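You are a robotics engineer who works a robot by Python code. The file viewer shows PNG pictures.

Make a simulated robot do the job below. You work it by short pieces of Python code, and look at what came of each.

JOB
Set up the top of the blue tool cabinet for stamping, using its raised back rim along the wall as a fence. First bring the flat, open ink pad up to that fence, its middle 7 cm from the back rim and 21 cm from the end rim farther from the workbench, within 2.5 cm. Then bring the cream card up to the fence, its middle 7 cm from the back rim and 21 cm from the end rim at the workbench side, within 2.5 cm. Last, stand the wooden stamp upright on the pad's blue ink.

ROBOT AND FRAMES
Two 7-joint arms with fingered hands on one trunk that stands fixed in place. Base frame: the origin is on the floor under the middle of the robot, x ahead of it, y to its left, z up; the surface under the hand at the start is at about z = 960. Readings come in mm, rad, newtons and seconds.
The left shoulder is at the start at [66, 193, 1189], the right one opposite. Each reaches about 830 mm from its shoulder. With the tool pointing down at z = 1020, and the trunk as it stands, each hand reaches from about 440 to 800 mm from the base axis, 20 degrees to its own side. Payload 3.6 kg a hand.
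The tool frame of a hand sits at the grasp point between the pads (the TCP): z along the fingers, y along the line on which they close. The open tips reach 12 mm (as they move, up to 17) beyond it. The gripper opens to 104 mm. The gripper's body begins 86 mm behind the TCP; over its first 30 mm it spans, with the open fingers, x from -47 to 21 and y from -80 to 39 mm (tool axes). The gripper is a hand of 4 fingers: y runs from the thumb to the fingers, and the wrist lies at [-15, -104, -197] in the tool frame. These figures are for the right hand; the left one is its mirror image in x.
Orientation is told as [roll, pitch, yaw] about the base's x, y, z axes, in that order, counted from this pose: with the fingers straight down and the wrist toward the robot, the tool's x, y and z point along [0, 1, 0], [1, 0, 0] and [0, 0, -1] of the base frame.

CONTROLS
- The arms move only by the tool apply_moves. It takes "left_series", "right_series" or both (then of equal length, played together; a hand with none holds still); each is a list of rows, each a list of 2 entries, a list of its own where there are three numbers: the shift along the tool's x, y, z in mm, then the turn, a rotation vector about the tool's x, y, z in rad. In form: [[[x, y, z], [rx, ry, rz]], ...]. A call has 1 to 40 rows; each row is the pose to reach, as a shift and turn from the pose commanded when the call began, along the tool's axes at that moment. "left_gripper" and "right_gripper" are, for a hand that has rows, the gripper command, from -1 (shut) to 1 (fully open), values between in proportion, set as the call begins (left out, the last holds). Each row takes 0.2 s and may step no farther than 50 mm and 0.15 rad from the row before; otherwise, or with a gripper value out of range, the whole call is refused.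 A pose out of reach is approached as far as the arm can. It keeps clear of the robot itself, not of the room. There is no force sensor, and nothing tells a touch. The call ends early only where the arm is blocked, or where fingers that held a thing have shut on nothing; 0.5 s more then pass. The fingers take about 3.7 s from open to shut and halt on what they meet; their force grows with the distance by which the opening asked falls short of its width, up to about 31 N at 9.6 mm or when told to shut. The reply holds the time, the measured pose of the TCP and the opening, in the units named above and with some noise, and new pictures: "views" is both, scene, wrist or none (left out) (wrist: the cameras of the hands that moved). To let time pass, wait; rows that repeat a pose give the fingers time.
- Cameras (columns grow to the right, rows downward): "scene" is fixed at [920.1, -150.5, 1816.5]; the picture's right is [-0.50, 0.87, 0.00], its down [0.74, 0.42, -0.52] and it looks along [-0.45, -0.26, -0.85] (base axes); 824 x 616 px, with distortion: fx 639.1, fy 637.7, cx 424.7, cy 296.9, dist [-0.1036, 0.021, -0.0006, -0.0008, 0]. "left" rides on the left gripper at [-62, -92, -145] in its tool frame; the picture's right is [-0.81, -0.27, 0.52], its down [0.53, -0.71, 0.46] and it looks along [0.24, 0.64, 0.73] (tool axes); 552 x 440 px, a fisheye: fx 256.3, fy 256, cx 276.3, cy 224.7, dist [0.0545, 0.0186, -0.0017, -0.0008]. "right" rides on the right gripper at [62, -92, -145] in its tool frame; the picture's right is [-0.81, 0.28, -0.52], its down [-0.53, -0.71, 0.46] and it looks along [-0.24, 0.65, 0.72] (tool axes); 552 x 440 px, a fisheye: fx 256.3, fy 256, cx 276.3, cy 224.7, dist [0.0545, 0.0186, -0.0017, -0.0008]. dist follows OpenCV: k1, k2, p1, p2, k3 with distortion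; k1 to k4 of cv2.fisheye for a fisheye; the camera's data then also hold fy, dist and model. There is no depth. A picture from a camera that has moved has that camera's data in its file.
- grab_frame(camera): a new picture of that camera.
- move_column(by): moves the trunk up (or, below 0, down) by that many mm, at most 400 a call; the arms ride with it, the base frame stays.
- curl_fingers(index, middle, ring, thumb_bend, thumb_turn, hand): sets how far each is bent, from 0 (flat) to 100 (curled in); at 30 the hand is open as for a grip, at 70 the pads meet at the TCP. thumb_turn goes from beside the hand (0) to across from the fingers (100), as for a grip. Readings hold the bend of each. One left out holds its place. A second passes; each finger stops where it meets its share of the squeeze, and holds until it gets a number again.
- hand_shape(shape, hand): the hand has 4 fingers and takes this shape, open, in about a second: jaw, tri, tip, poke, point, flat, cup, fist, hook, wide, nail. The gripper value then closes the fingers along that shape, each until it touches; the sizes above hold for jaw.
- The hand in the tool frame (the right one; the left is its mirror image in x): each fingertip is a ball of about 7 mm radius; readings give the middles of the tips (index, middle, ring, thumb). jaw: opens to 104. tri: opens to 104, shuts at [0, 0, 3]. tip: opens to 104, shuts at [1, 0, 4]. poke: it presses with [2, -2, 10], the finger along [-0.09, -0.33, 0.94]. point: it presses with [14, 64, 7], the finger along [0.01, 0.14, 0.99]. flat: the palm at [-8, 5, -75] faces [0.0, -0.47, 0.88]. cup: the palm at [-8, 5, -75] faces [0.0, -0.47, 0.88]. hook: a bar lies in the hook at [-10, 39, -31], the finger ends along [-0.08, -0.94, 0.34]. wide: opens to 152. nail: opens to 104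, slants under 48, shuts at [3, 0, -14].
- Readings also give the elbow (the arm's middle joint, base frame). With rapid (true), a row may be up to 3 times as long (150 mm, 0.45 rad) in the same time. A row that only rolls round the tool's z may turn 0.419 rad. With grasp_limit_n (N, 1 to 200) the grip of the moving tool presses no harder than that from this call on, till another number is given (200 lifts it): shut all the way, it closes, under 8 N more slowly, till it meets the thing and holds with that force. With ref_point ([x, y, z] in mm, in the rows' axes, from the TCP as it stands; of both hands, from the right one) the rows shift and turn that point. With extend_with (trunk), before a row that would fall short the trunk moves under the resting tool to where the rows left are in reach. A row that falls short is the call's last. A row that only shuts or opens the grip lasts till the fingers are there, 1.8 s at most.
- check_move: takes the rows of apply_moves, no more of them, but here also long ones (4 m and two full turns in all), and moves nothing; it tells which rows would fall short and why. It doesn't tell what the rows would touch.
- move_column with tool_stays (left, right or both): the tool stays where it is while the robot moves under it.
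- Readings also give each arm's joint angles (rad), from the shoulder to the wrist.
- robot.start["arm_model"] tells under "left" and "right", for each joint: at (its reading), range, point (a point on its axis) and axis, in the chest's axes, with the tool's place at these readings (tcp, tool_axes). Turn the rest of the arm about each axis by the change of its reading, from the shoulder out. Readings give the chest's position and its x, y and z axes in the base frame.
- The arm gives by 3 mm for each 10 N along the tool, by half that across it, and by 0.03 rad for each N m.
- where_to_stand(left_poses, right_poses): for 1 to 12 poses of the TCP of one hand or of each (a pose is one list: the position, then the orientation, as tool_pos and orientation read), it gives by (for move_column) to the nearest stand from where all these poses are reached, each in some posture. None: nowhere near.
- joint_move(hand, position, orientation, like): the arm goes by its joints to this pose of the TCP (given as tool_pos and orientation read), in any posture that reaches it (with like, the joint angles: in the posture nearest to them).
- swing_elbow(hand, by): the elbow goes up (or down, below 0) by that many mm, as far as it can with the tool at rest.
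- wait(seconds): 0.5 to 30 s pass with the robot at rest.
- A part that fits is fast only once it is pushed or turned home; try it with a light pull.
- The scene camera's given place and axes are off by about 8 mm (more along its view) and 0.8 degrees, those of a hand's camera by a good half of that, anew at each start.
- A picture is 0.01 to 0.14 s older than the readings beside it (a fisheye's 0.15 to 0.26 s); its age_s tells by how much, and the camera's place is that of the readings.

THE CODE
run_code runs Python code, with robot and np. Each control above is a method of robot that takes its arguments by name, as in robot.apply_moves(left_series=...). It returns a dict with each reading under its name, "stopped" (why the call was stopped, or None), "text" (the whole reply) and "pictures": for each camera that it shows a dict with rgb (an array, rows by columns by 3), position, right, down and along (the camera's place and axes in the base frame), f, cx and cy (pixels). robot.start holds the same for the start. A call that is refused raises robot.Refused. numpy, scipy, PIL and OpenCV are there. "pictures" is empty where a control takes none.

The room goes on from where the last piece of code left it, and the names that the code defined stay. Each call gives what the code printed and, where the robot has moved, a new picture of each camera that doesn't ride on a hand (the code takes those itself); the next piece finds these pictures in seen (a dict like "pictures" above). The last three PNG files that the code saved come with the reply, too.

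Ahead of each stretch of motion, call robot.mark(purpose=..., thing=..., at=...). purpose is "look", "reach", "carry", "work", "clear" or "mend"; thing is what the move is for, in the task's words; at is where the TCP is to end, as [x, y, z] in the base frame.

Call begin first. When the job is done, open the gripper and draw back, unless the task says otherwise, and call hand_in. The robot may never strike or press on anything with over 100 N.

Request:
begin()

```text
The code runs in /workdir/runs/start0.
time_s: 0.0
left_tool_pos: [596.1, -20.6, 1158.5]
left_orientation: [-0.002, 0.0, 0.001]
left_gripper_width: 103.6
left_shape: jaw
left_bend: [30.0, 30.0, 30.0, 30.0, 97.0]
left_fingertips: [[-5.8, 58.4, 3.4], [11.5, 59.4, 3.8], [28.4, 59.9, -0.6], [-0.3, -58.6, 1.8]]
left_joint angles: [2.086, 0.176, -1.086, 1.388, 0.92, -1.768, 0.998]
left_elbow: [376.1, 220.3, 1217.0]
right_tool_pos: [371.0, -447.9, 1218.8]
right_orientation: [0.001, 0.0, 0.0]
right_gripper_width: 104.0
right_shape: jaw
right_bend: [30.0, 30.0, 30.0, 30.0, 97.0]
right_fingertips: [[5.3, 57.5, 2.8], [-11.1, 59.4, 4.7], [-28.3, 59.2, 0.3], [-0.6, -58.6, 2.4]]
right_joint angles: [1.171, 2.068, -0.3, 1.861, 2.007, -1.239, 0.122]
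right_elbow: [-2.7, -473.6, 1316.3]
trunk travel left (down, up): [-421.0, 115.0]
chest position: [48.1, 1.3, 1196.8]
chest axes: [[0.8958, 0.0, -0.4446], [0.0, 1.0, 0.0], [0.4446, 0.0, 0.8958]]
at 0 s; pictures: scene
```

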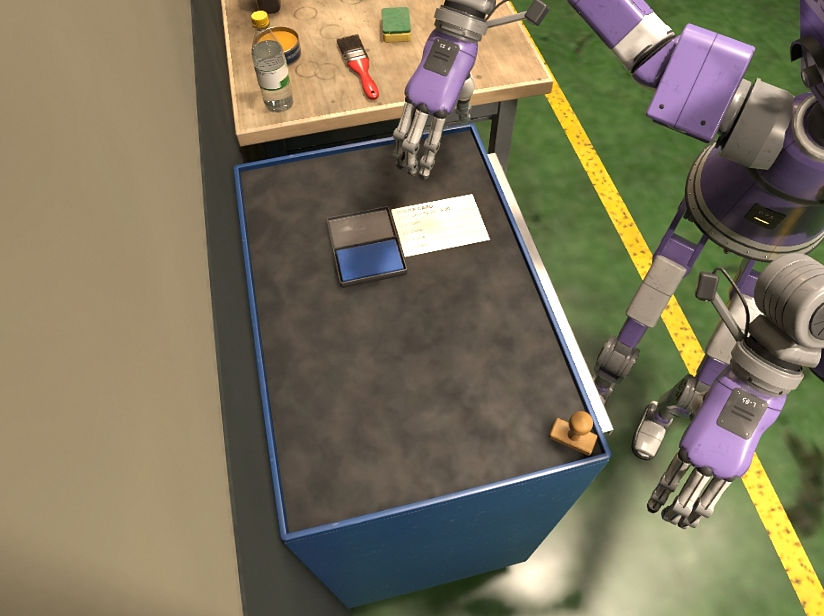

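```python
import cv2, json
from PIL import Image
s=robot.start
print(s.keys())
for k,v in s.items():
    if k not in('pictures','text'): print(k, v)
for c in ['scene','left','right']:
    r=robot.grab_frame(camera=c)
    p=r['pictures'][c]
    print(c,{k:v for k,v in p.items() if k!='rgb'})
    im=Image.fromarray(p['rgb'])
    im.resize((im.width*2,im.height*2),Image.LANCZOS).save(c+'.png')
    globals()['P_'+c]=p
```

```text
dict_keys(['stopped', 'text', 'time_s', 'left_tool_pos', 'left_orientation', 'left_gripper_width', 'left_shape', 'left_bend', 'left_fingertips', 'left_joint angles', 'left_elbow', 'right_tool_pos', 'right_orientation', 'right_gripper_width', 'right_shape', 'right_bend', 'right_fingertips', 'right_joint angles', 'right_elbow', 'trunk travel left (down, up)', 'chest position', 'chest axes', 'pictures', 'arm_model'])
stopped None
time_s 0.0
left_tool_pos [596.1, -20.6, 1158.5]
left_orientation [-0.002, 0.0, 0.001]
left_gripper_width 103.6
left_shape jaw
left_bend [30.0, 30.0, 30.0, 30.0, 97.0]
left_fingertips [[-5.8, 58.4, 3.4], [11.5, 59.4, 3.8], [28.4, 59.9, -0.6], [-0.3, -58.6, 1.8]]
left_joint angles [2.086, 0.176, -1.086, 1.388, 0.92, -1.768, 0.998]
left_elbow [376.1, 220.3, 1217.0]
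right_tool_pos [371.0, -447.9, 1218.8]
right_orientation [0.001, 0.0, 0.0]
right_gripper_width 104.0
right_shape jaw
right_bend [30.0, 30.0, 30.0, 30.0, 97.0]
right_fingertips [[5.3, 57.5, 2.8], [-11.1, 59.4, 4.7], [-28.3, 59.2, 0.3], [-0.6, -58.6, 2.4]]
right_joint angles [1.171, 2.068, -0.3, 1.861, 2.007, -1.239, 0.122]
right_elbow [-2.7, -473.6, 1316.3]
trunk travel left (down, up) [-421.0, 115.0]
chest position [48.1, 1.3, 1196.8]
chest axes [[0.8958, 0.0, -0.4446], [0.0, 1.0, 0.0], [0.4446, 0.0, 0.8958]]
arm_model {'left': {'at': [2.08584, 0.17698, -1.08577, 1.38736, 0.92014, -1.76784, 0.9985], 'range': [[-1.15192, 2.96706], [-0.40143, 2.56563], [-2.56563, 2.56563], [0.03491, 2.51327], [-2.86234, 2.86234], [-2.00713, 2.00713], [-3.00197, 3.00197]], 'point': [[20.0, 124.6, 0.0], [20.0, 192.6, 0.0], [100.2, 209.1, 45.4], [284.5, 222.1, 165.3], [315.5, 155.8, 228.5], [327.9, -5.6, 338.8], [377.1, -5.6, 314.1]], 'axis': [[0.0, -1.0, 0.0], [-0.4925, 0.0, 0.8703], [-0.8567, -0.176, -0.4849], [0.5071, -0.459, -0.7295], [-0.0636, 0.8242, -0.5628], [-0.3767, -0.542, -0.7512], [-0.8938, -0.0003, 0.4485]], 'slides': [False, False, False, False, False, False, False], 'tcp': [509.1, -20.5, 208.4], 'tool_axes': [[-0.0005, 1.0, -0.0004], [0.8961, 0.0006, 0.4439], [0.4439, -0.0002, -0.8961]]}, 'right': {'at': [1.17059, 2.06769, -0.29932, 1.86052, 2.0073, -1.23866, 0.12287], 'range': [[-1.15192, 2.96706], [-0.40143, 2.56563], [-2.56563, 2.56563], [0.03491, 2.51327], [-2.86234, 2.86234], [-2.00713, 2.00713], [-3.00197, 3.00197]], 'point': [[20.0, -124.6, 0.0], [20.0, -192.6, 0.0], [-21.1, -274.9, 17.4], [-99.2, -471.0, 80.7], [-40.8, -486.0, 156.3], [98.4, -463.2, 292.0], [147.6, -463.2, 267.5]], 'axis': [[0.0, -1.0, 0.0], [-0.3897, 0.0, -0.921], [-0.4391, -0.879, 0.1858], [-0.6586,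 0.4555, 0.5989], [0.7111, 0.1164, 0.6934], [0.0554, -0.9924, 0.1098], [0.8945, 0.0004, -0.4471]], 'slides': [False, False, False, False, False, False, False], 'tcp': [279.8, -448.1, 161.9], 'tool_axes': [[-0.0006, 1.0, -0.0002], [0.8954, 0.0006, 0.4453], [0.4453, 0.0001, -0.8954]]}}
scene {'position': array([ 920.1, -150.5, 1816.5]), 'right': array([-0.4958,  0.8684,  0.    ]), 'down': array([ 0.7405,  0.4228, -0.5224]), 'along': array([-0.4537, -0.259 , -0.8527]), 'f': 639.1, 'cx': 424.7, 'cy': 296.9, 'fy': 637.7, 'dist': array([-0.1036,  0.021 , -0.0006, -0.0008,  0.    ]), 'model': 'radial', 'age_s': 0.091}
left {'position': array([ 505.2,  -83.3, 1303.4]), 'right': array([-0.275 , -0.8114, -0.5156]), 'down': array([-0.7143,  0.5314, -0.4553]), 'along': array([ 0.6435,  0.2431, -0.7259]), 'f': 256.3, 'cx': 276.3, 'cy': 224.7, 'fy': 256.0, 'dist': array([ 0.0545,  0.0186, -0.0017, -0.0008]), 'model': 'fisheye', 'age_s': 0.19}
right {'position': array([ 279.3, -385.4, 1361.9]), 'right': array([ 0.2757, -0.8096,  0.5183]), 'down': array([-0.7118, -0.5343, -0.4559]), 'along': array([ 0.646 , -0.2432, -0.7236]), 'f': 256.3, 'cx': 276.3, 'cy': 224.7, 'fy': 256.0, 'dist': array([ 0.0545,  0.0186, -0.0017, -0.0008]), 'model': 'fisheye', 'age_s': 0.171}
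at 0 s; pictures: scene.png, left.png, right.png
```

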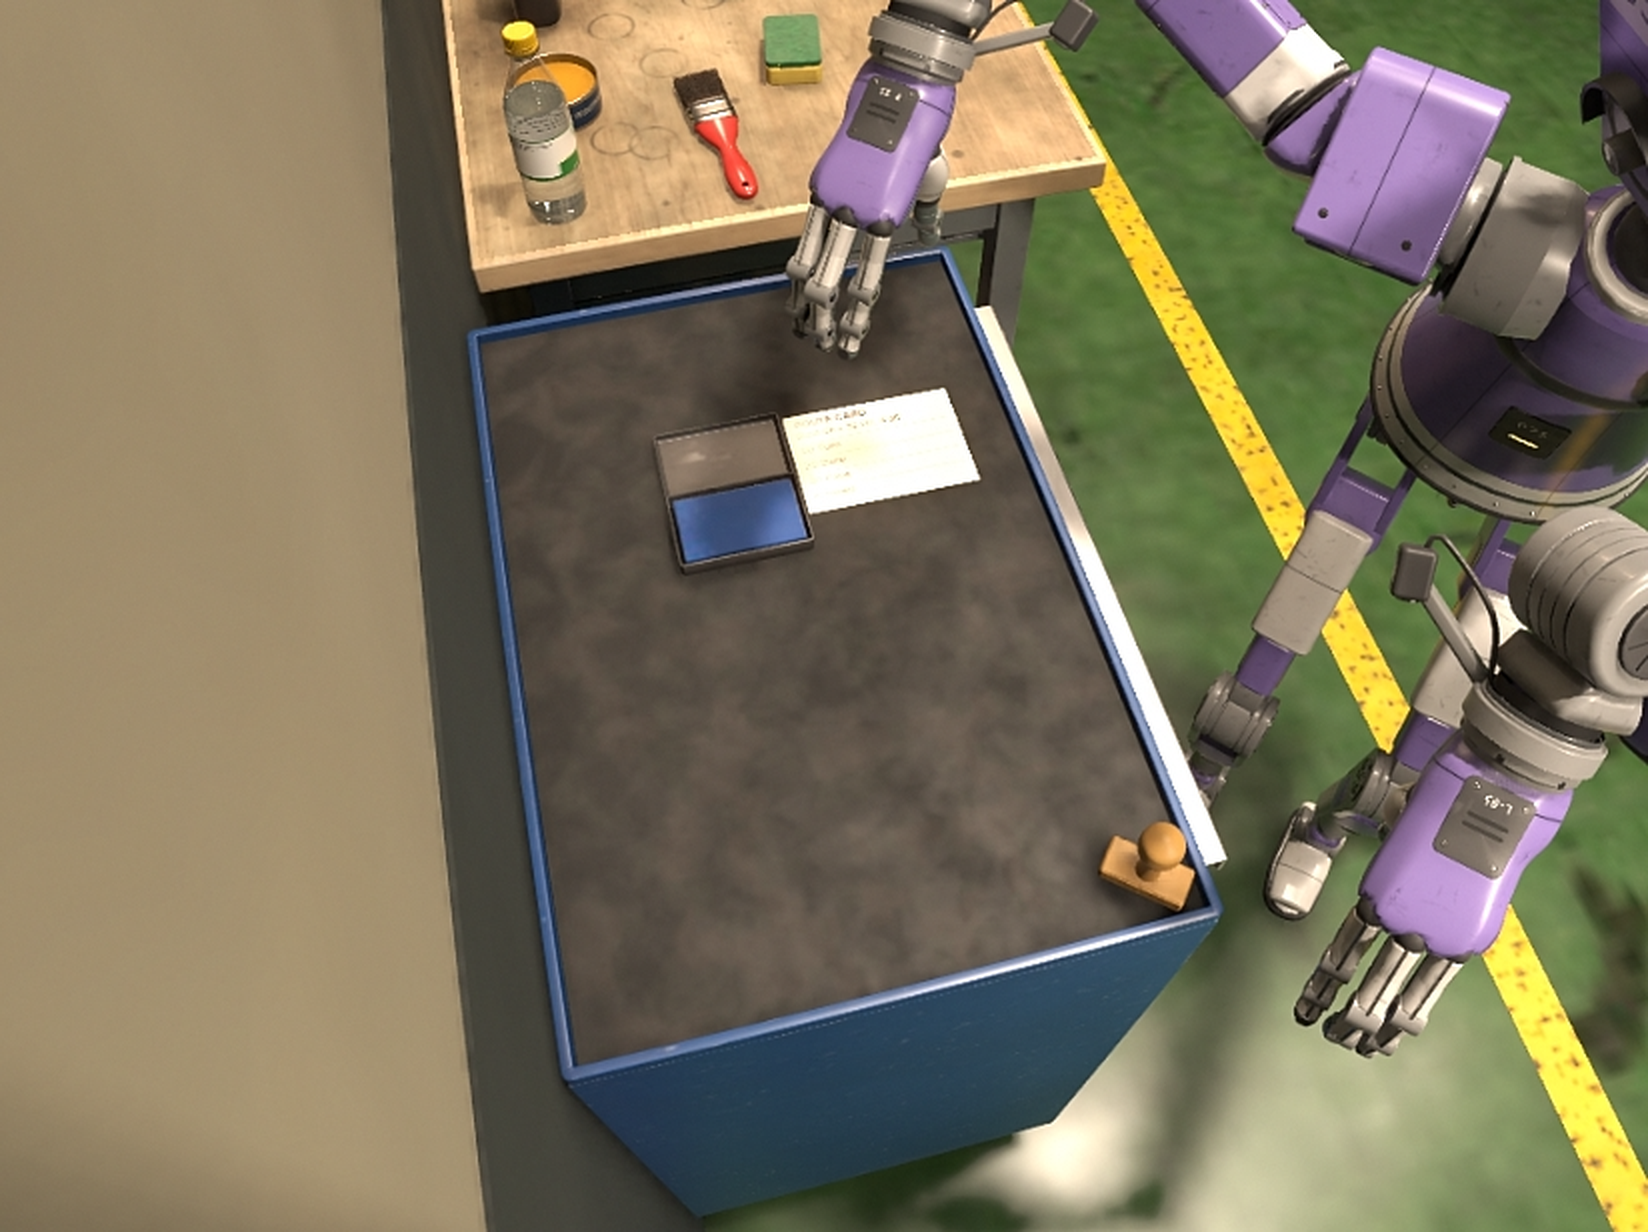

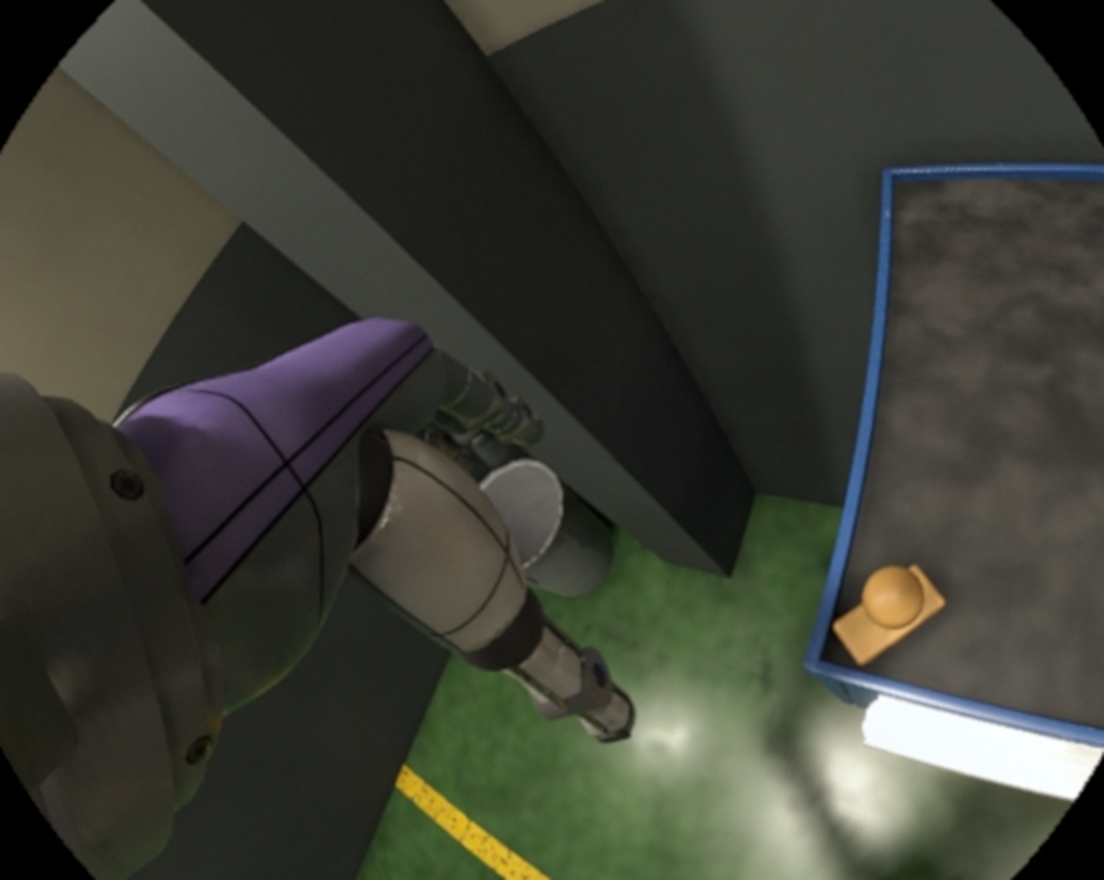

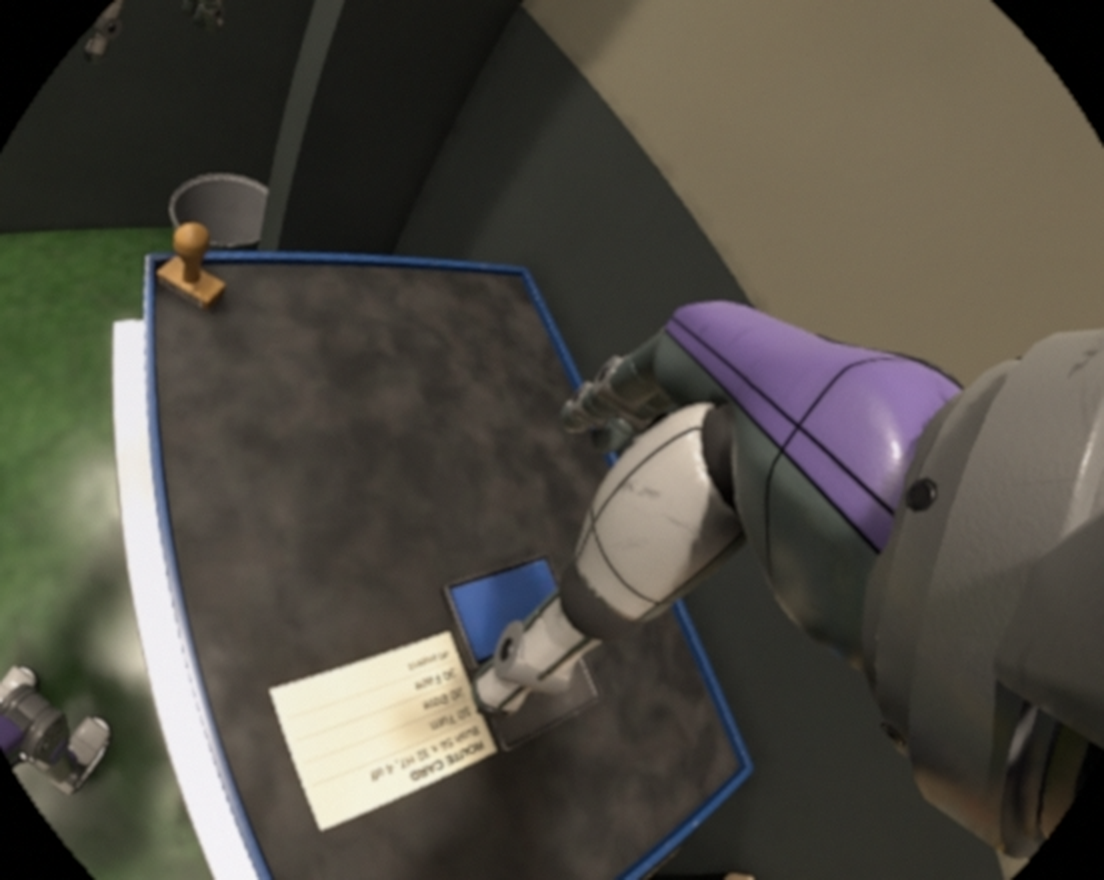

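```python
from scipy.spatial.transform import Rotation as Rot
from scipy.optimize import least_squares
np.set_printoptions(precision=1,suppress=True,linewidth=160)
def Kof(p): return np.array([[p['f'],0,p['cx']],[0,p['fy'],p['cy']],[0,0,1.]])
def Rof(p):
    R=np.array([p['right'],p['down'],p['along']]).T
    u,_,vt=np.linalg.svd(R); return u@vt
def ray(p,uv):
    pts=np.array(uv,float).reshape(-1,1,2)
    if p['model']=='fisheye': n=cv2.fisheye.undistortPoints(pts,Kof(p),np.array(p['dist'],float))
    else: n=cv2.undistortPointsIter(pts,Kof(p),np.array(p['dist'],float),None,None,(3,50,1e-9))
    d=Rof(p)@np.append(n.ravel(),1); return d/np.linalg.norm(d)
def proj(p,X):
    X=np.array(X,float).reshape(-1,3); c=(X-p['position'])@Rof(p)
    if p['model']=='fisheye':
        r=np.hypot(c[:,0],c[:,1]); th=np.arctan2(r,c[:,2]); k=p['dist']
        td=th*(1+k[0]*th**2+k[1]*th**4+k[2]*th**6+k[3]*th**8)
        return np.c_[p['f']*td*c[:,0]/r+p['cx'],p['fy']*td*c[:,1]/r+p['cy']]
    return cv2.projectPoints(c,np.zeros(3),np.zeros(3),Kof(p),np.array(p['dist'],float))[0].reshape(-1,2)
def onz(p,uv,z):
    d=ray(p,uv); return p['position']+d*(z-p['position'][2])/d[2]
def tri(*obs):
    A=np.zeros((3,3));b=np.zeros(3)
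    for p,uv in obs:
        d=ray(p,uv);M=np.eye(3)-np.outer(d,d);A+=M;b+=M@p['position']
    X=np.linalg.solve(A,b)
    return X,[round(float(np.linalg.norm(np.cross(X-p['position'],ray(p,uv)))),1) for p,uv in obs]
def crop(p,box,name,s=6,pts=None,gamma=1.0):
    a=p['rgb'] if gamma==1 else (255*(p['rgb']/255.)**gamma).astype(np.uint8)
    x0,y0,x1,y1=box
    a=np.ascontiguousarray(a[y0:y1,x0:x1]); a=cv2.resize(a,None,fx=s,fy=s,interpolation=cv2.INTER_CUBIC)
    st=10 if s>=5 else 20
    for x in range((x0//st+1)*st,x1,st):
        X=int((x-x0+.5)*s); cv2.line(a,(X,0),(X,8),(0,255,0),1); cv2.putText(a,str(x),(X-12,20),0,.4,(0,255,0),1)
    for y in range((y0//st+1)*st,y1,st):
        Y=int((y-y0+.5)*s); cv2.line(a,(0,Y),(8,Y),(0,255,0),1); cv2.putText(a,str(y),(10,Y+4),0,.4,(0,255,0),1)
    if pts is not None:
        for u,v in pts: cv2.circle(a,(int((u-x0+.5)*s),int((v-y0+.5)*s)),3,(255,0,0),-1)
    Image.fromarray(a).save(name)
h=lambda u,v:(u/2-.25,v/2-.25)
S,L,R_=P_scene,P_left,P_right
print('front-far corner',tri((S,h(1218,912)),(L,h(813,665)),(R_,h(149,257))))
print('back-far corner',tri((S,h(570,1075)),(L,h(887,173)),(R_,h(526,270))))
print('back-bench corner',tri((S,h(472,335)),(R_,h(749,767))))
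print('card',tri((S,h(783,418)),(R_,h(496,750))),tri((S,h(945,389)),(R_,h(322,829))),tri((S,h(980,480)),(R_,h(270,690))),tri((S,h(810,513)),(R_,h(449,632))))
print('knob',tri((S,h(1162,846)),(L,h(892,596)),(R_,h(191,240))))
crop(S,(315,180,505,300),'a.png',7,gamma=.8)
crop(S,(530,390,630,480),'b.png',10)
crop(R_,(120,260,320,430),'c.png',6,gamma=.7)
```

```text
front-far corner (array([554.5, -67.2, 958.5]), [9.0, 12.0, 4.6])
back-far corner (array([ 870.3, -388.3,  969.4]), [5.2, 6.2, 2.8])
back-bench corner (array([ 398.8, -842.5,  975.3]), [6.5, 6.5])
card (array([ 334.4, -559.2,  957.7]), [8.3, 8.3]) (array([ 227. , -458.1,  943. ]), [9.1, 9.1]) (array([ 302.2, -383.3,  941.4]), [6.8, 6.8]) (array([ 408.6, -487.8,  953.7]), [7.2, 7.2])
knob (array([ 555.8, -122.8, 1016.8]), [8.1, 9.8, 2.9])
at 0 s; pictures: a.png, b.png, c.png
```

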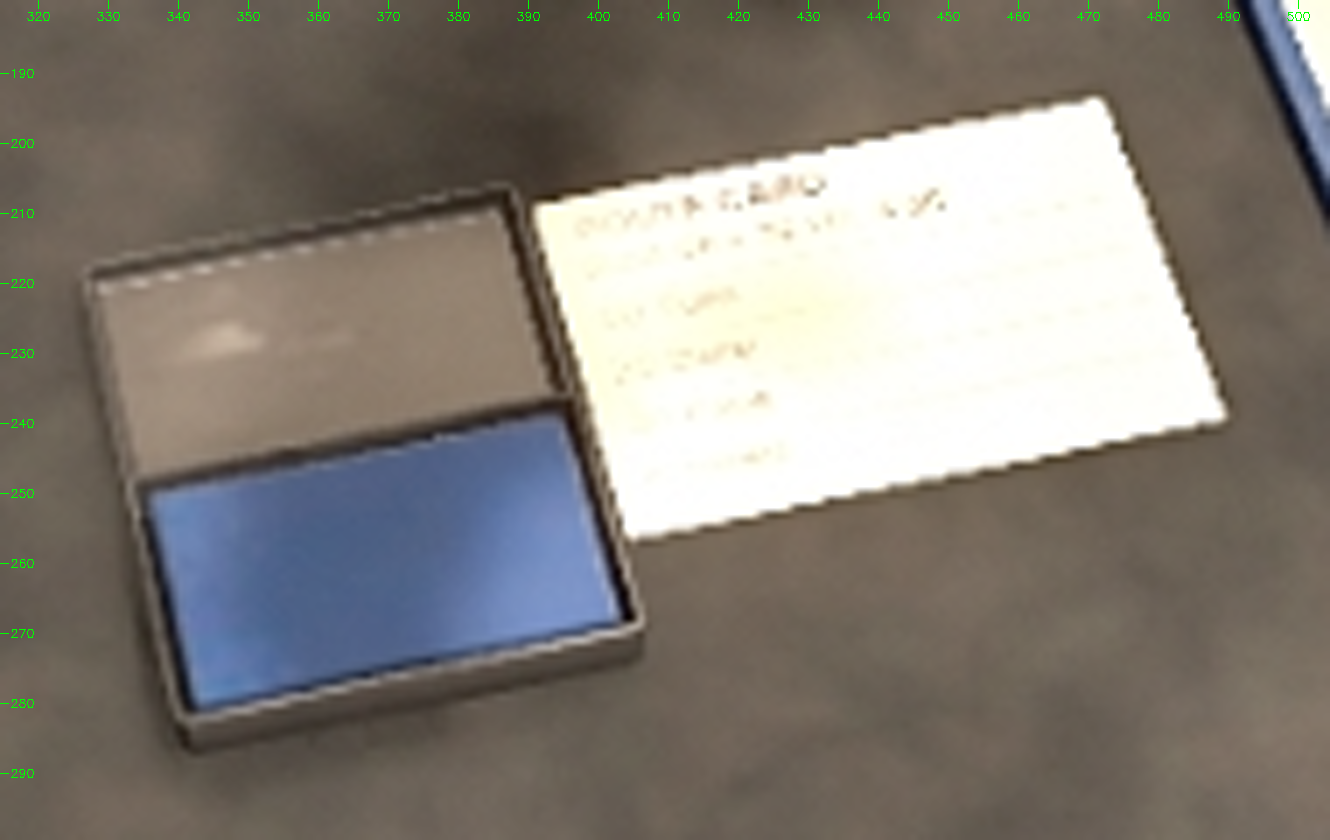

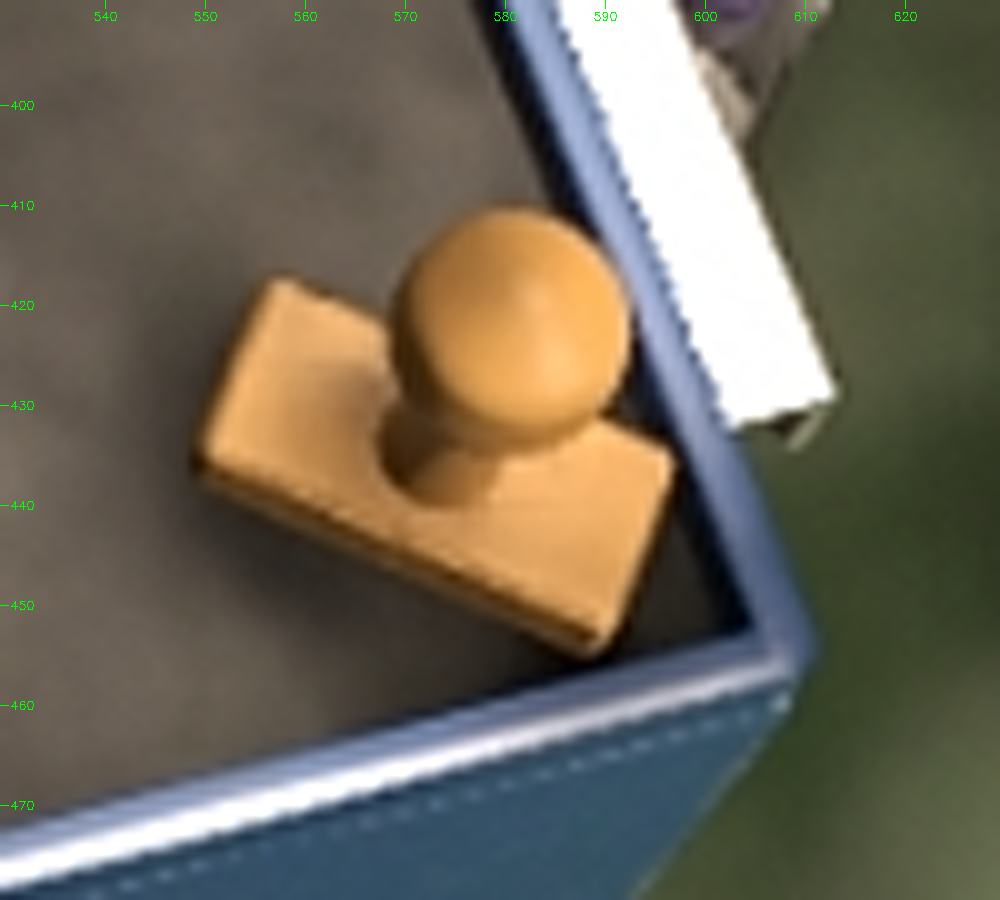

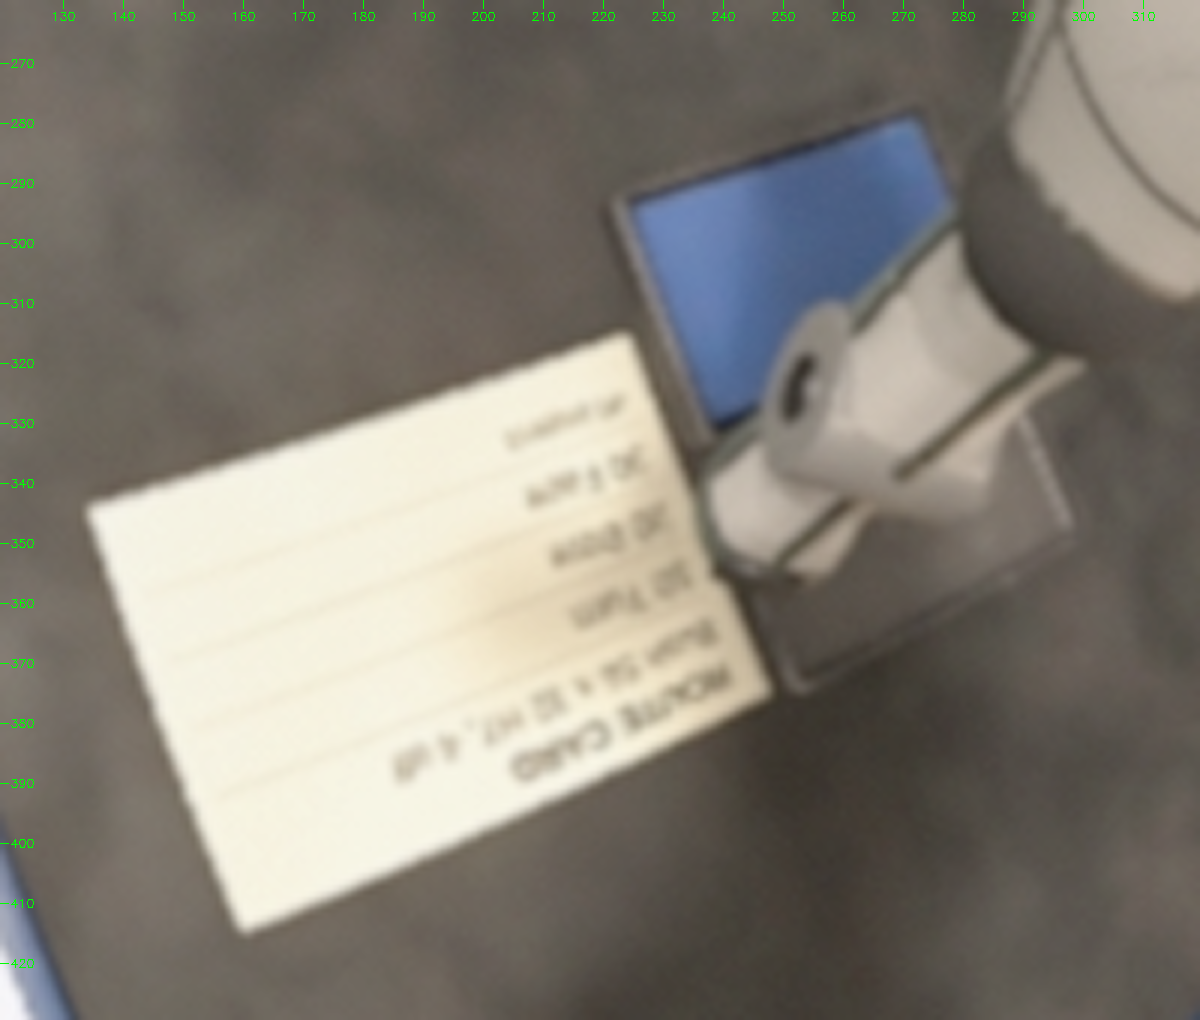

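```python
R0=np.array([[0,1,0],[1,0,0],[0,0,-1.]]).T
def Rtool(o): return Rot.from_euler('xyz',o).as_matrix()@R0
def tips(r,hand): 
    return np.array(r[hand+'_tool_pos'])+np.array(r[hand+'_fingertips'])@Rtool(r[hand+'_orientation']).T
def mosaic(items,name,s=8,w=24,cols=4,gamma=.8):
    tiles=[]
    for it in items:
        p,(u,v)=it[:2]; u=int(round(u));v=int(round(v))
        H,W=p['rgb'].shape[:2]
        u=min(max(u,w),W-w);v=min(max(v,w),H-w)
        crop(p,(u-w,v-w,u+w,v+w),'/tmp/t.png',s,pts=it[2] if len(it)>2 else None,gamma=gamma)
        tiles.append(np.array(Image.open('/tmp/t.png')))
    while len(tiles)%cols: tiles.append(tiles[0]*0)
    Image.fromarray(np.vstack([np.hstack(tiles[i:i+cols]) for i in range(0,len(tiles),cols)])).save(name)
tl=proj(S,tips(s,'left'));tr=proj(S,tips(s,'right'))
print(tl,tr)
mosaic([(S,h(1218,912)),(L,h(813,665)),(R_,h(149,257)),(S,h(945,252)),(S,h(570,1075)),(L,h(887,173)),(R_,h(526,270)),(S,h(472,335)),(R_,h(749,767)),(L,h(892,606)),(R_,h(191,260))],'a.png',s=8,w=24)
a=proj(L,tips(s,'left'));b=proj(R_,tips(s,'right'))
mosaic([(S,tl[1],tl),(S,tr[1]+[10,-25],tr),(L,a[0],a),(L,a[3],a),(R_,b[0],b),(R_,b[3],b)],'b.png',s=5,w=50,cols=3,gamma=.65)
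```

```text
[[653.7 489. ]
 [668.6 497.7]
 [685.  504.8]
 [693.4 399.9]] [[416.9 160.8]
 [405.1 158.1]
 [393.6 150.8]
 [455.8 105.1]]
at 0 s; pictures: a.png, t.png, b.png
```

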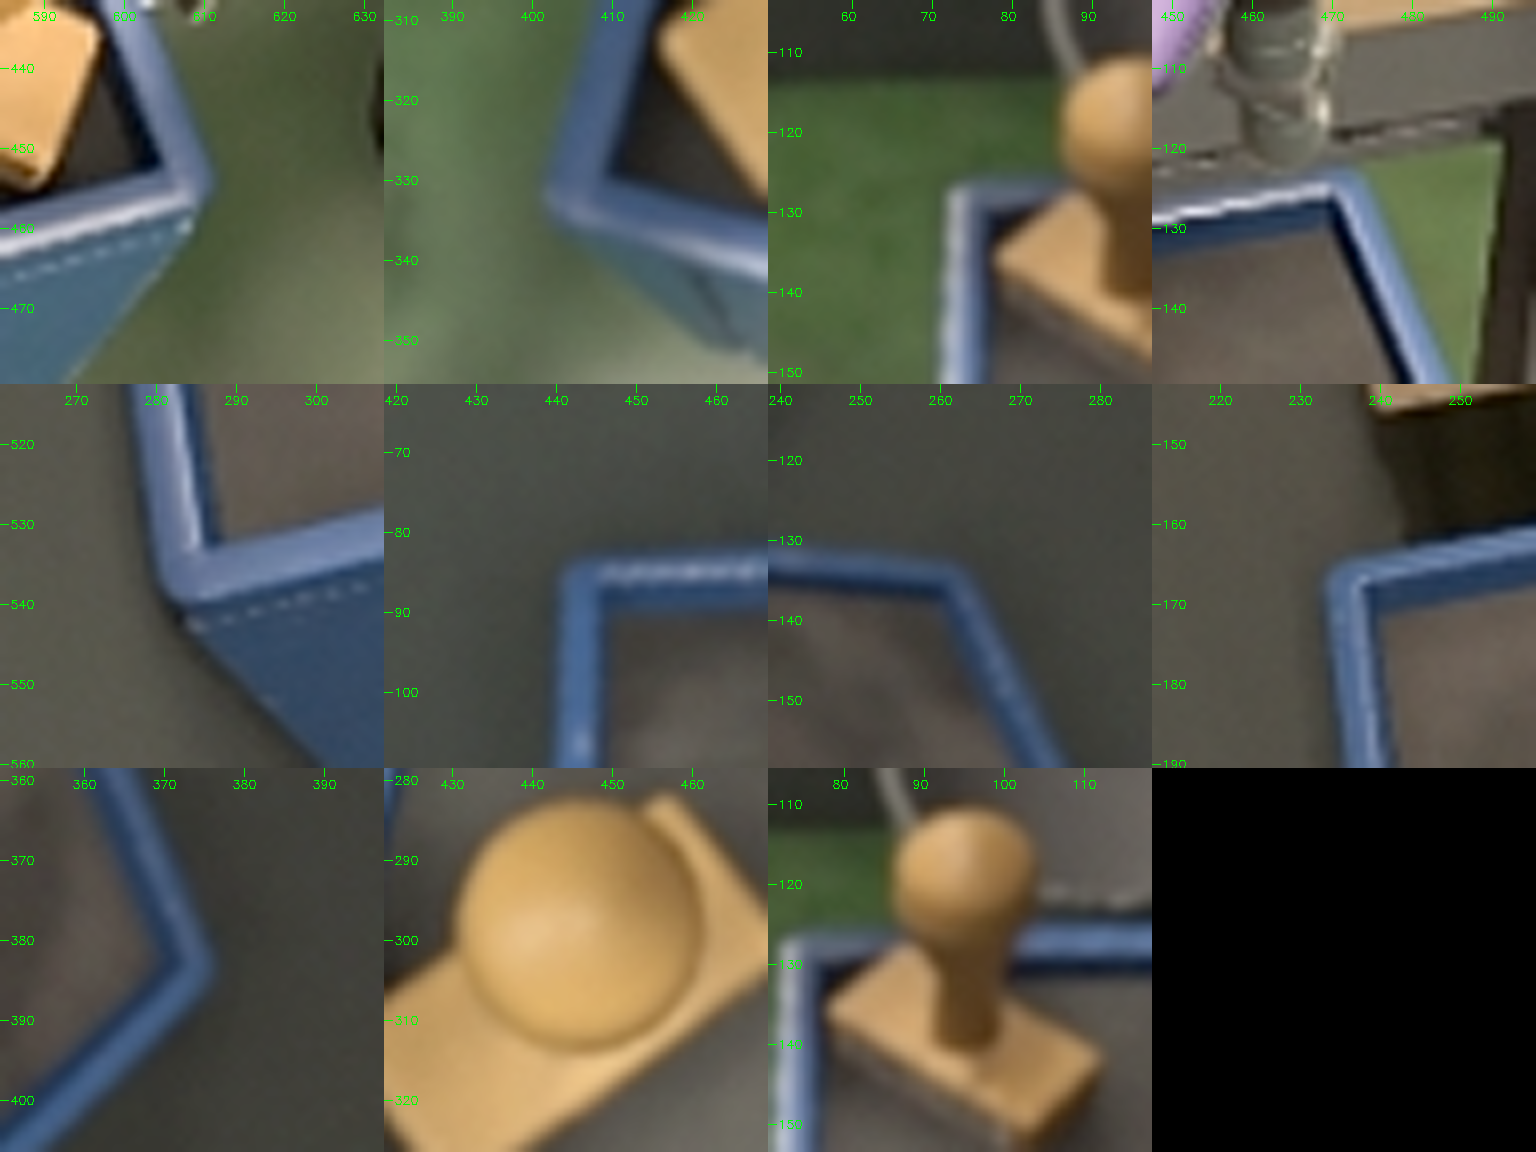

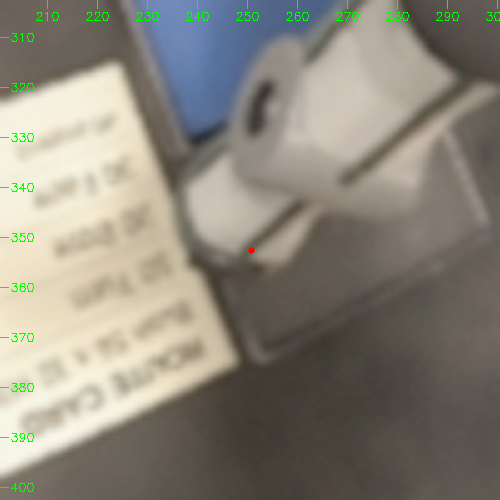

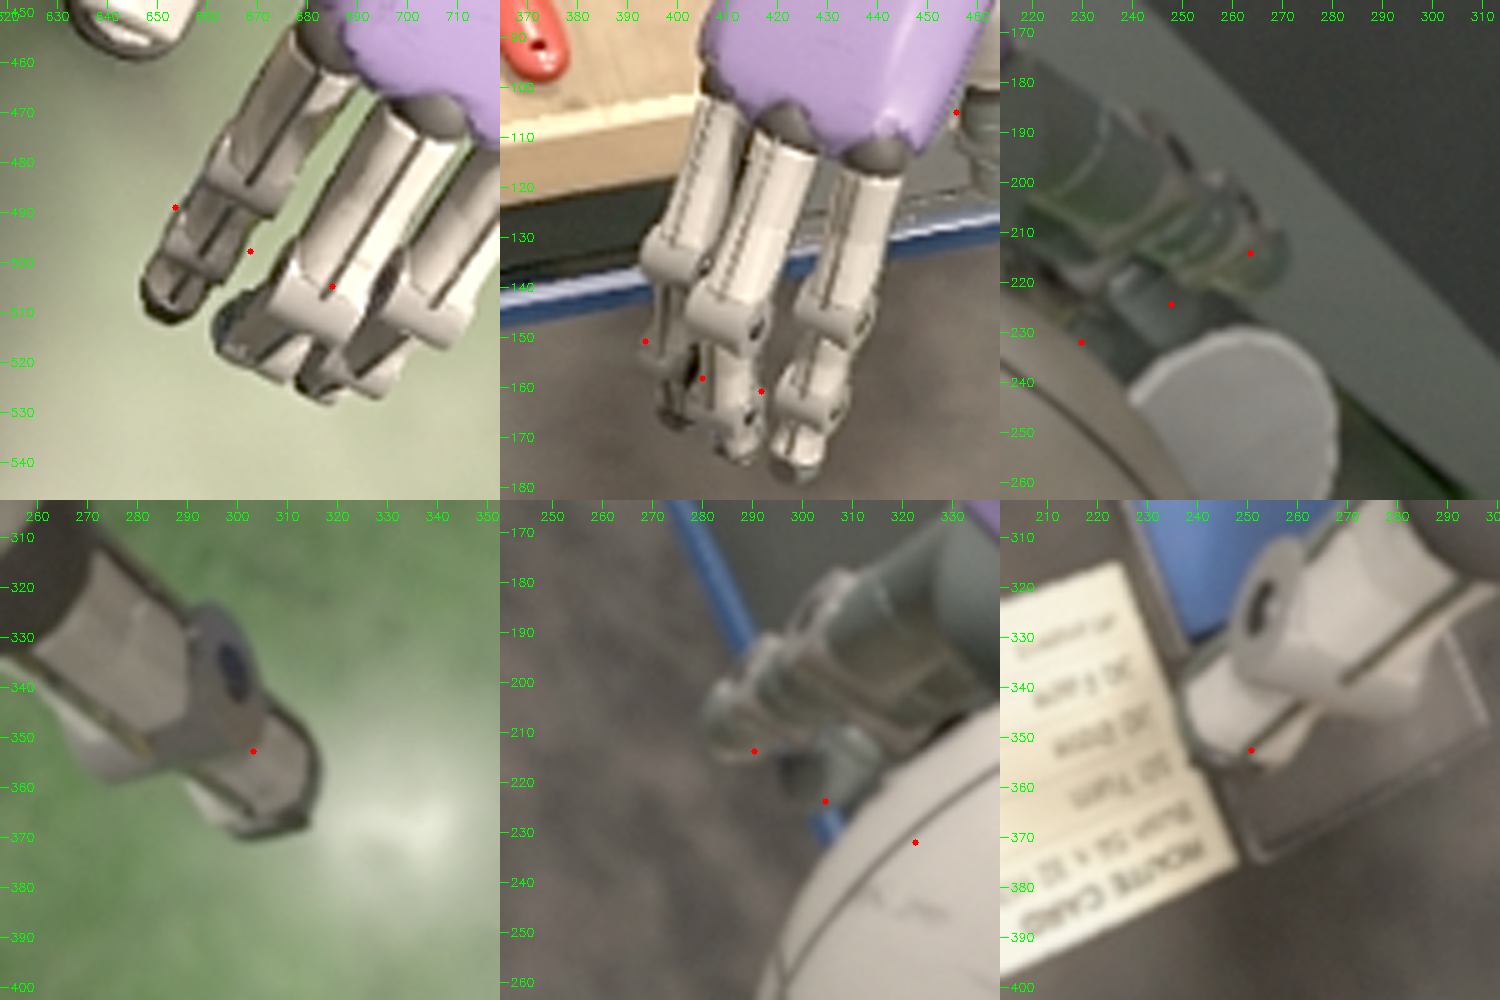

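```python
def fix(p,e):
    R=Rof(p); R2=R@Rot.from_rotvec(e[3:]).as_matrix()
    q=dict(p); q['position']=p['position']+R@e[:3]; q['right'],q['down'],q['along']=R2.T; return q
def rect(cx,cy,z,a,l,w):
    U=np.array([np.cos(a),np.sin(a),0]);V=np.array([np.sin(a),-np.cos(a),0]);c=np.array([cx,cy,z])
    # U: along the fence away from bench ; V: toward the fence ; order: front-far, front-bench, back-bench, back-far
    return np.array([c+U*l/2-V*w/2,c-U*l/2-V*w/2,c-U*l/2+V*w/2,c+U*l/2+V*w/2])
par0=dict(eS=np.zeros(6),eL=np.zeros(6),eR=np.zeros(6),rim=np.array([475,-455,970,.77,660,450.]),card=np.array([318,-472,958,.77,105,148.]),
  ink=np.array([450,-510,970,.77,60,100.]),knob=np.array([555,-122,1016.]))
def model(P):
    M={}
    for n in ['rim','card','ink']:
        for i,X in enumerate(rect(*P[n])): M[n+str(i)]=X
    M['knob']=P['knob']; return M
OBS=[]
def add(cam,p,name,uv,sg=.7): OBS.append((cam,p,name,np.array(uv,float),sg))
for n,uv in dict(rim0=(607.5,454.5),rim1=(471.5,124.5),rim2=(235.5,166.3),rim3=(283.3,536),card0=(490,239.8),card1=(472,193.3),card2=(390.5,208.7),card3=(404.3,257),
   ink0=(403.3,268),ink1=(394.5,238.3),ink2=(335.7,250),ink3=(342.5,281),knob=(580.6,422.3)).items(): add('eS',S,n,uv)
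for n,uv in dict(rim0=(405.5,332.5),rim3=(443,85),knob=(446,298)).items(): add('eL',L,n,uv)
for n,uv in dict(rim0=(73.7,128),rim3=(261.7,134.5),rim2=(374.5,383),card0=(133.7,344),card1=(159.7,415.7),card2=(248.3,375),card3=(224.5,314.7),ink0=(224.7,293.3),ink1=(238,331),ink3=(272.3,278.7),knob=(95,119)).items(): add('eR',R_,n,uv)
TL=tips(s,'left');TR=tips(s,'right')
for X,uv in zip(TL[:3],[(652.5,506),(667,514.5),(683.5,522.5)]): add('eS',S,X,uv,1.5)
for X,uv in zip(TR,[(424,174),(411.5,170.5),(400.5,164),(464,117.5)]): add('eS',S,X,uv,1.5)
add('eL',L,TL[0],(264,215.5),2);add('eL',L,TL[3],(306,359),3)
add('eR',R_,TR[0],(286.5,209.5),2);add('eR',R_,TR[1],(301,218.5),2);add('eR',R_,TR[3],(247.5,346),3)
def solve(par0,model,OBS,extra=None):
    keys=list(par0);sz=[len(par0[k]) for k in keys];ix=np.cumsum([0]+sz)
    un=lambda x:{k:x[ix[i]:ix[i+1]] for i,k in enumerate(keys)}
    def res(x):
        P=un(x);M=model(P);r=[]
        for cam,p,n,uv,sg in OBS:
            X=M[n] if isinstance(n,str) else n
            r+=list((proj(fix(p,P[cam]),X)[0]-uv)/sg)
        r+=list(P['eS']/np.array([6,6,10,.012,.012,.012]))
        for k in('eL','eR'): r+=list(P[k]/np.array([3.5,3.5,5,.006,.006,.006]))
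        if extra: r+=list(extra(P))
        return np.array(r)
    o=least_squares(res,np.concatenate([par0[k] for k in keys]),x_scale='jac')
    sd=un(np.sqrt(np.diag(np.linalg.pinv(o.jac.T@o.jac))))
    return un(o.x),sd,o
P,sd,o=solve(par0,model,OBS)
np.set_printoptions(precision=3)
for k in P: print(k,P[k],sd[k])
print(o.cost,o.fun.round(1))
```

```text
eS [ 1.362 -5.642 -4.899  0.011 -0.008 -0.021] [2.974 2.983 1.842 0.003 0.004 0.002]
eL [-0.662 -1.387  2.74   0.001  0.001  0.003] [1.375 1.472 1.872 0.004 0.005 0.004]
eR [ 2.352  2.461 -4.446 -0.004 -0.     0.001] [1.202 1.272 1.557 0.004 0.003 0.003]
rim [ 470.572 -468.859  972.318    0.788  667.871  448.956] [1.278 1.428 2.113 0.002 2.503 1.714]
card [ 313.221 -479.98   964.803    0.787  106.351  148.556] [1.428 1.29  2.314 0.005 1.016 1.045]
ink [ 444.119 -535.969  977.494    0.787   63.425   99.637] [1.243 1.339 2.001 0.009 1.054 0.982]
knob [ 549.167 -127.352 1027.724] [1.014 0.903 1.996]
8.53199442412469 [ 0.1 -0.4 -0.  -0.   0.1  0.4  0.2  0.1 -0.1 -0.2  0.1  0.1 -0.3  0.1 -0.3 -0.3  0.1  0.7  0.4 -0.3 -0.1 -0.4 -0.2 -0.1 -0.2  0.4 -0.4 -0.2  0.2  0.1  0.3
  0.1  0.1 -0.   0.2  0.4  0.5  0.2 -0.1 -0.2  0.1 -0.1  0.   0.2 -0.6 -0.  -0.3  0.8  0.7 -0.7 -0.4 -0.  -0.4 -0.4  0.1 -0.2  0.2  0.2  0.1 -0.1 -0.2 -0.5
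  0.4 -0.1  0.2 -0.7 -0.3  0.7 -0.   0.3 -0.4 -0.6  0.4  0.3  0.2  0.7  0.1 -0.5  0.2 -0.9 -0.5  0.9 -0.7 -1.8 -0.2 -0.4  0.5  0.2  0.2  0.4  0.7  0.7 -0.9
 -0.7 -0.   0.2]
at 0 s; pictures: none, as the robot has not moved
```

```python
np.set_printoptions(precision=1)
def setframe(P):
    global C0,U,V,ANG
    ANG=P['rim'][3];C0=np.array([P['rim'][0],P['rim'][1],0]);U=np.array([np.cos(ANG),np.sin(ANG),0]);V=np.array([np.sin(ANG),-np.cos(ANG),0])
setframe(P)
def cab(X): X=np.array(X,float)-C0; return np.stack([X@U,X@V,X[...,2]],-1)
def W(u,v,z): return C0+u*U+v*V+np.array([0,0,z])
# average several still frames
def avg(cam,n=6):
    ps=[robot.grab_frame(camera=cam)['pictures'][cam] for _ in range(n)]
    q=dict(ps[0]); q['rgb']=np.mean([p['rgb'] for p in ps],0).round().astype(np.uint8)
    for k in('position','right','down','along'): q[k]=np.mean([p[k] for p in ps],0)
    return q
Sa,Ra,La=avg('scene'),avg('right'),avg('left')
Sf,Lf,Rf=fix(Sa,P['eS']),fix(La,P['eL']),fix(Ra,P['eR'])
print(Ra['position'],R_['position'],La['position'],L['position'])
print('card',cab(P['card'][:3]),'ink',cab(P['ink'][:3]),'knob',cab(P['knob']))
print('wall foot',cab(onz(Lf,h(757,494),0)),cab(onz(Lf,h(840,506),0)), cab(onz(Sf,h(706,1228),0)))
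for uv in [(382,0),(420,500),(485,1220)]:
    d=ray(Sf,h(*uv));print('dado S',[cab(Sf['position']+d*(v-cab(Sf['position'])[1])/(d@V)) for v in(240,260,280)])
for uv in [(525,8),(650,150),(745,298)]:
    d=ray(Rf,h(*uv));print('dado R',[cab(Rf['position']+d*(v-cab(Rf['position'])[1])/(d@V)) for v in(240,260,280)])
print('base top corner',cab(tri((Sf,(406,268.7)),(Rf,(222.3,292.7)))[0]))
print('lid corner',cab(tri((Sf,(388,206.3)),(Rf,(252.7,374.7)))[0]),cab(tri((Sf,(326.7,217.8)),(Rf,(298.5,348.5)))[0]))
for uv in[(406,268.7),(340.3,282.5),(333.5,248.5),(396.5,236)]: print('top',cab(onz(Sf,uv,979)))
for uv in[(406.5,273.5),(342,287.5)]: print('bottom',cab(onz(Sf,uv,963)))
for uv in[(557,417),(549.5,435),(589.5,453),(597,435)]: print('stamp',onz(Sf,uv,980))
print(tri((Sf,(557,417)),(Rf,(102,148.5))),tri((Sf,(549.5,435)),(Rf,(112,141.5))),tri((Sf,(597,435)),(Rf,(77,135))))
crop(Sf,(318,196,418,296),'a.png',11,gamma=.7)
crop(Rf,(210,265,310,385),'b.png',9,gamma=.6)
crop(Rf,(60,100,130,170),'c.png',12,gamma=.7)
```

```text
[ 279.3 -385.4 1361.9] [ 279.3 -385.4 1361.9] [ 505.2  -83.3 1303.4] [ 505.2  -83.3 1303.4]
card [-118.9 -103.7  964.8] ink [-66.2  28.6 977.5] knob [ 297.5 -185.2 1027.7]
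wall foot [689.2 235.5   0. ] [462.7 241.3   0. ] [339.7 227.6   0. ]
dado S [array([-557.1,  240. , 1176.7]), array([-705.7,  260. , 1089.2]), array([-854.3,  280. , 1001.7])]
dado S [array([   2.5,  240. , 1163.7]), array([ -70.4,  260. , 1074.4]), array([-143.2,  280. ,  985.1])]
dado S [array([ 443. ,  240. , 1179.4]), array([ 429.7,  260. , 1092.2]), array([ 416.5,  280. , 1005.1])]
dado R [array([ 685.3,  240. , 1202. ]), array([ 720.4,  260. , 1194.5]), array([ 755.6,  280. , 1187.1])]
dado R [array([ 305.5,  240. , 1206.2]), array([ 323.2,  260. , 1199. ]), array([ 340.9,  280. , 1191.7])]
dado R [array([ 101.3,  240. , 1197.8]), array([ 109.6,  260. , 1190.1]), array([ 117.9,  280. , 1182.4])]
base top corner [-31.9 -25.  979.3]
lid corner [-172.8  -25.6  972.1] [-173.9   80.5  968.6]
top [-32.1 -25.  979. ]
top [-31.4  82.2 979. ]
top [-100.2   81.3  979. ]
top [-100.3  -24.8  979. ]
bottom [-33.5 -25.8 963. ]
bottom [-32.  81. 963.]
stamp [ 536.3 -158.1  980. ]
stamp [ 565.9 -155.8  980. ]
stamp [561.4 -96.9 980. ]
stamp [532.1 -98.3 980. ]
(array([ 537.6, -157.9,  983.1]), [0.3, 0.3]) (array([ 565.9, -156.4,  979.1]), [0.7, 0.7]) (array([532.5, -98.4, 980.7]), [0.1, 0.1])
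at 0 s; pictures: a.png, b.png, c.png
```

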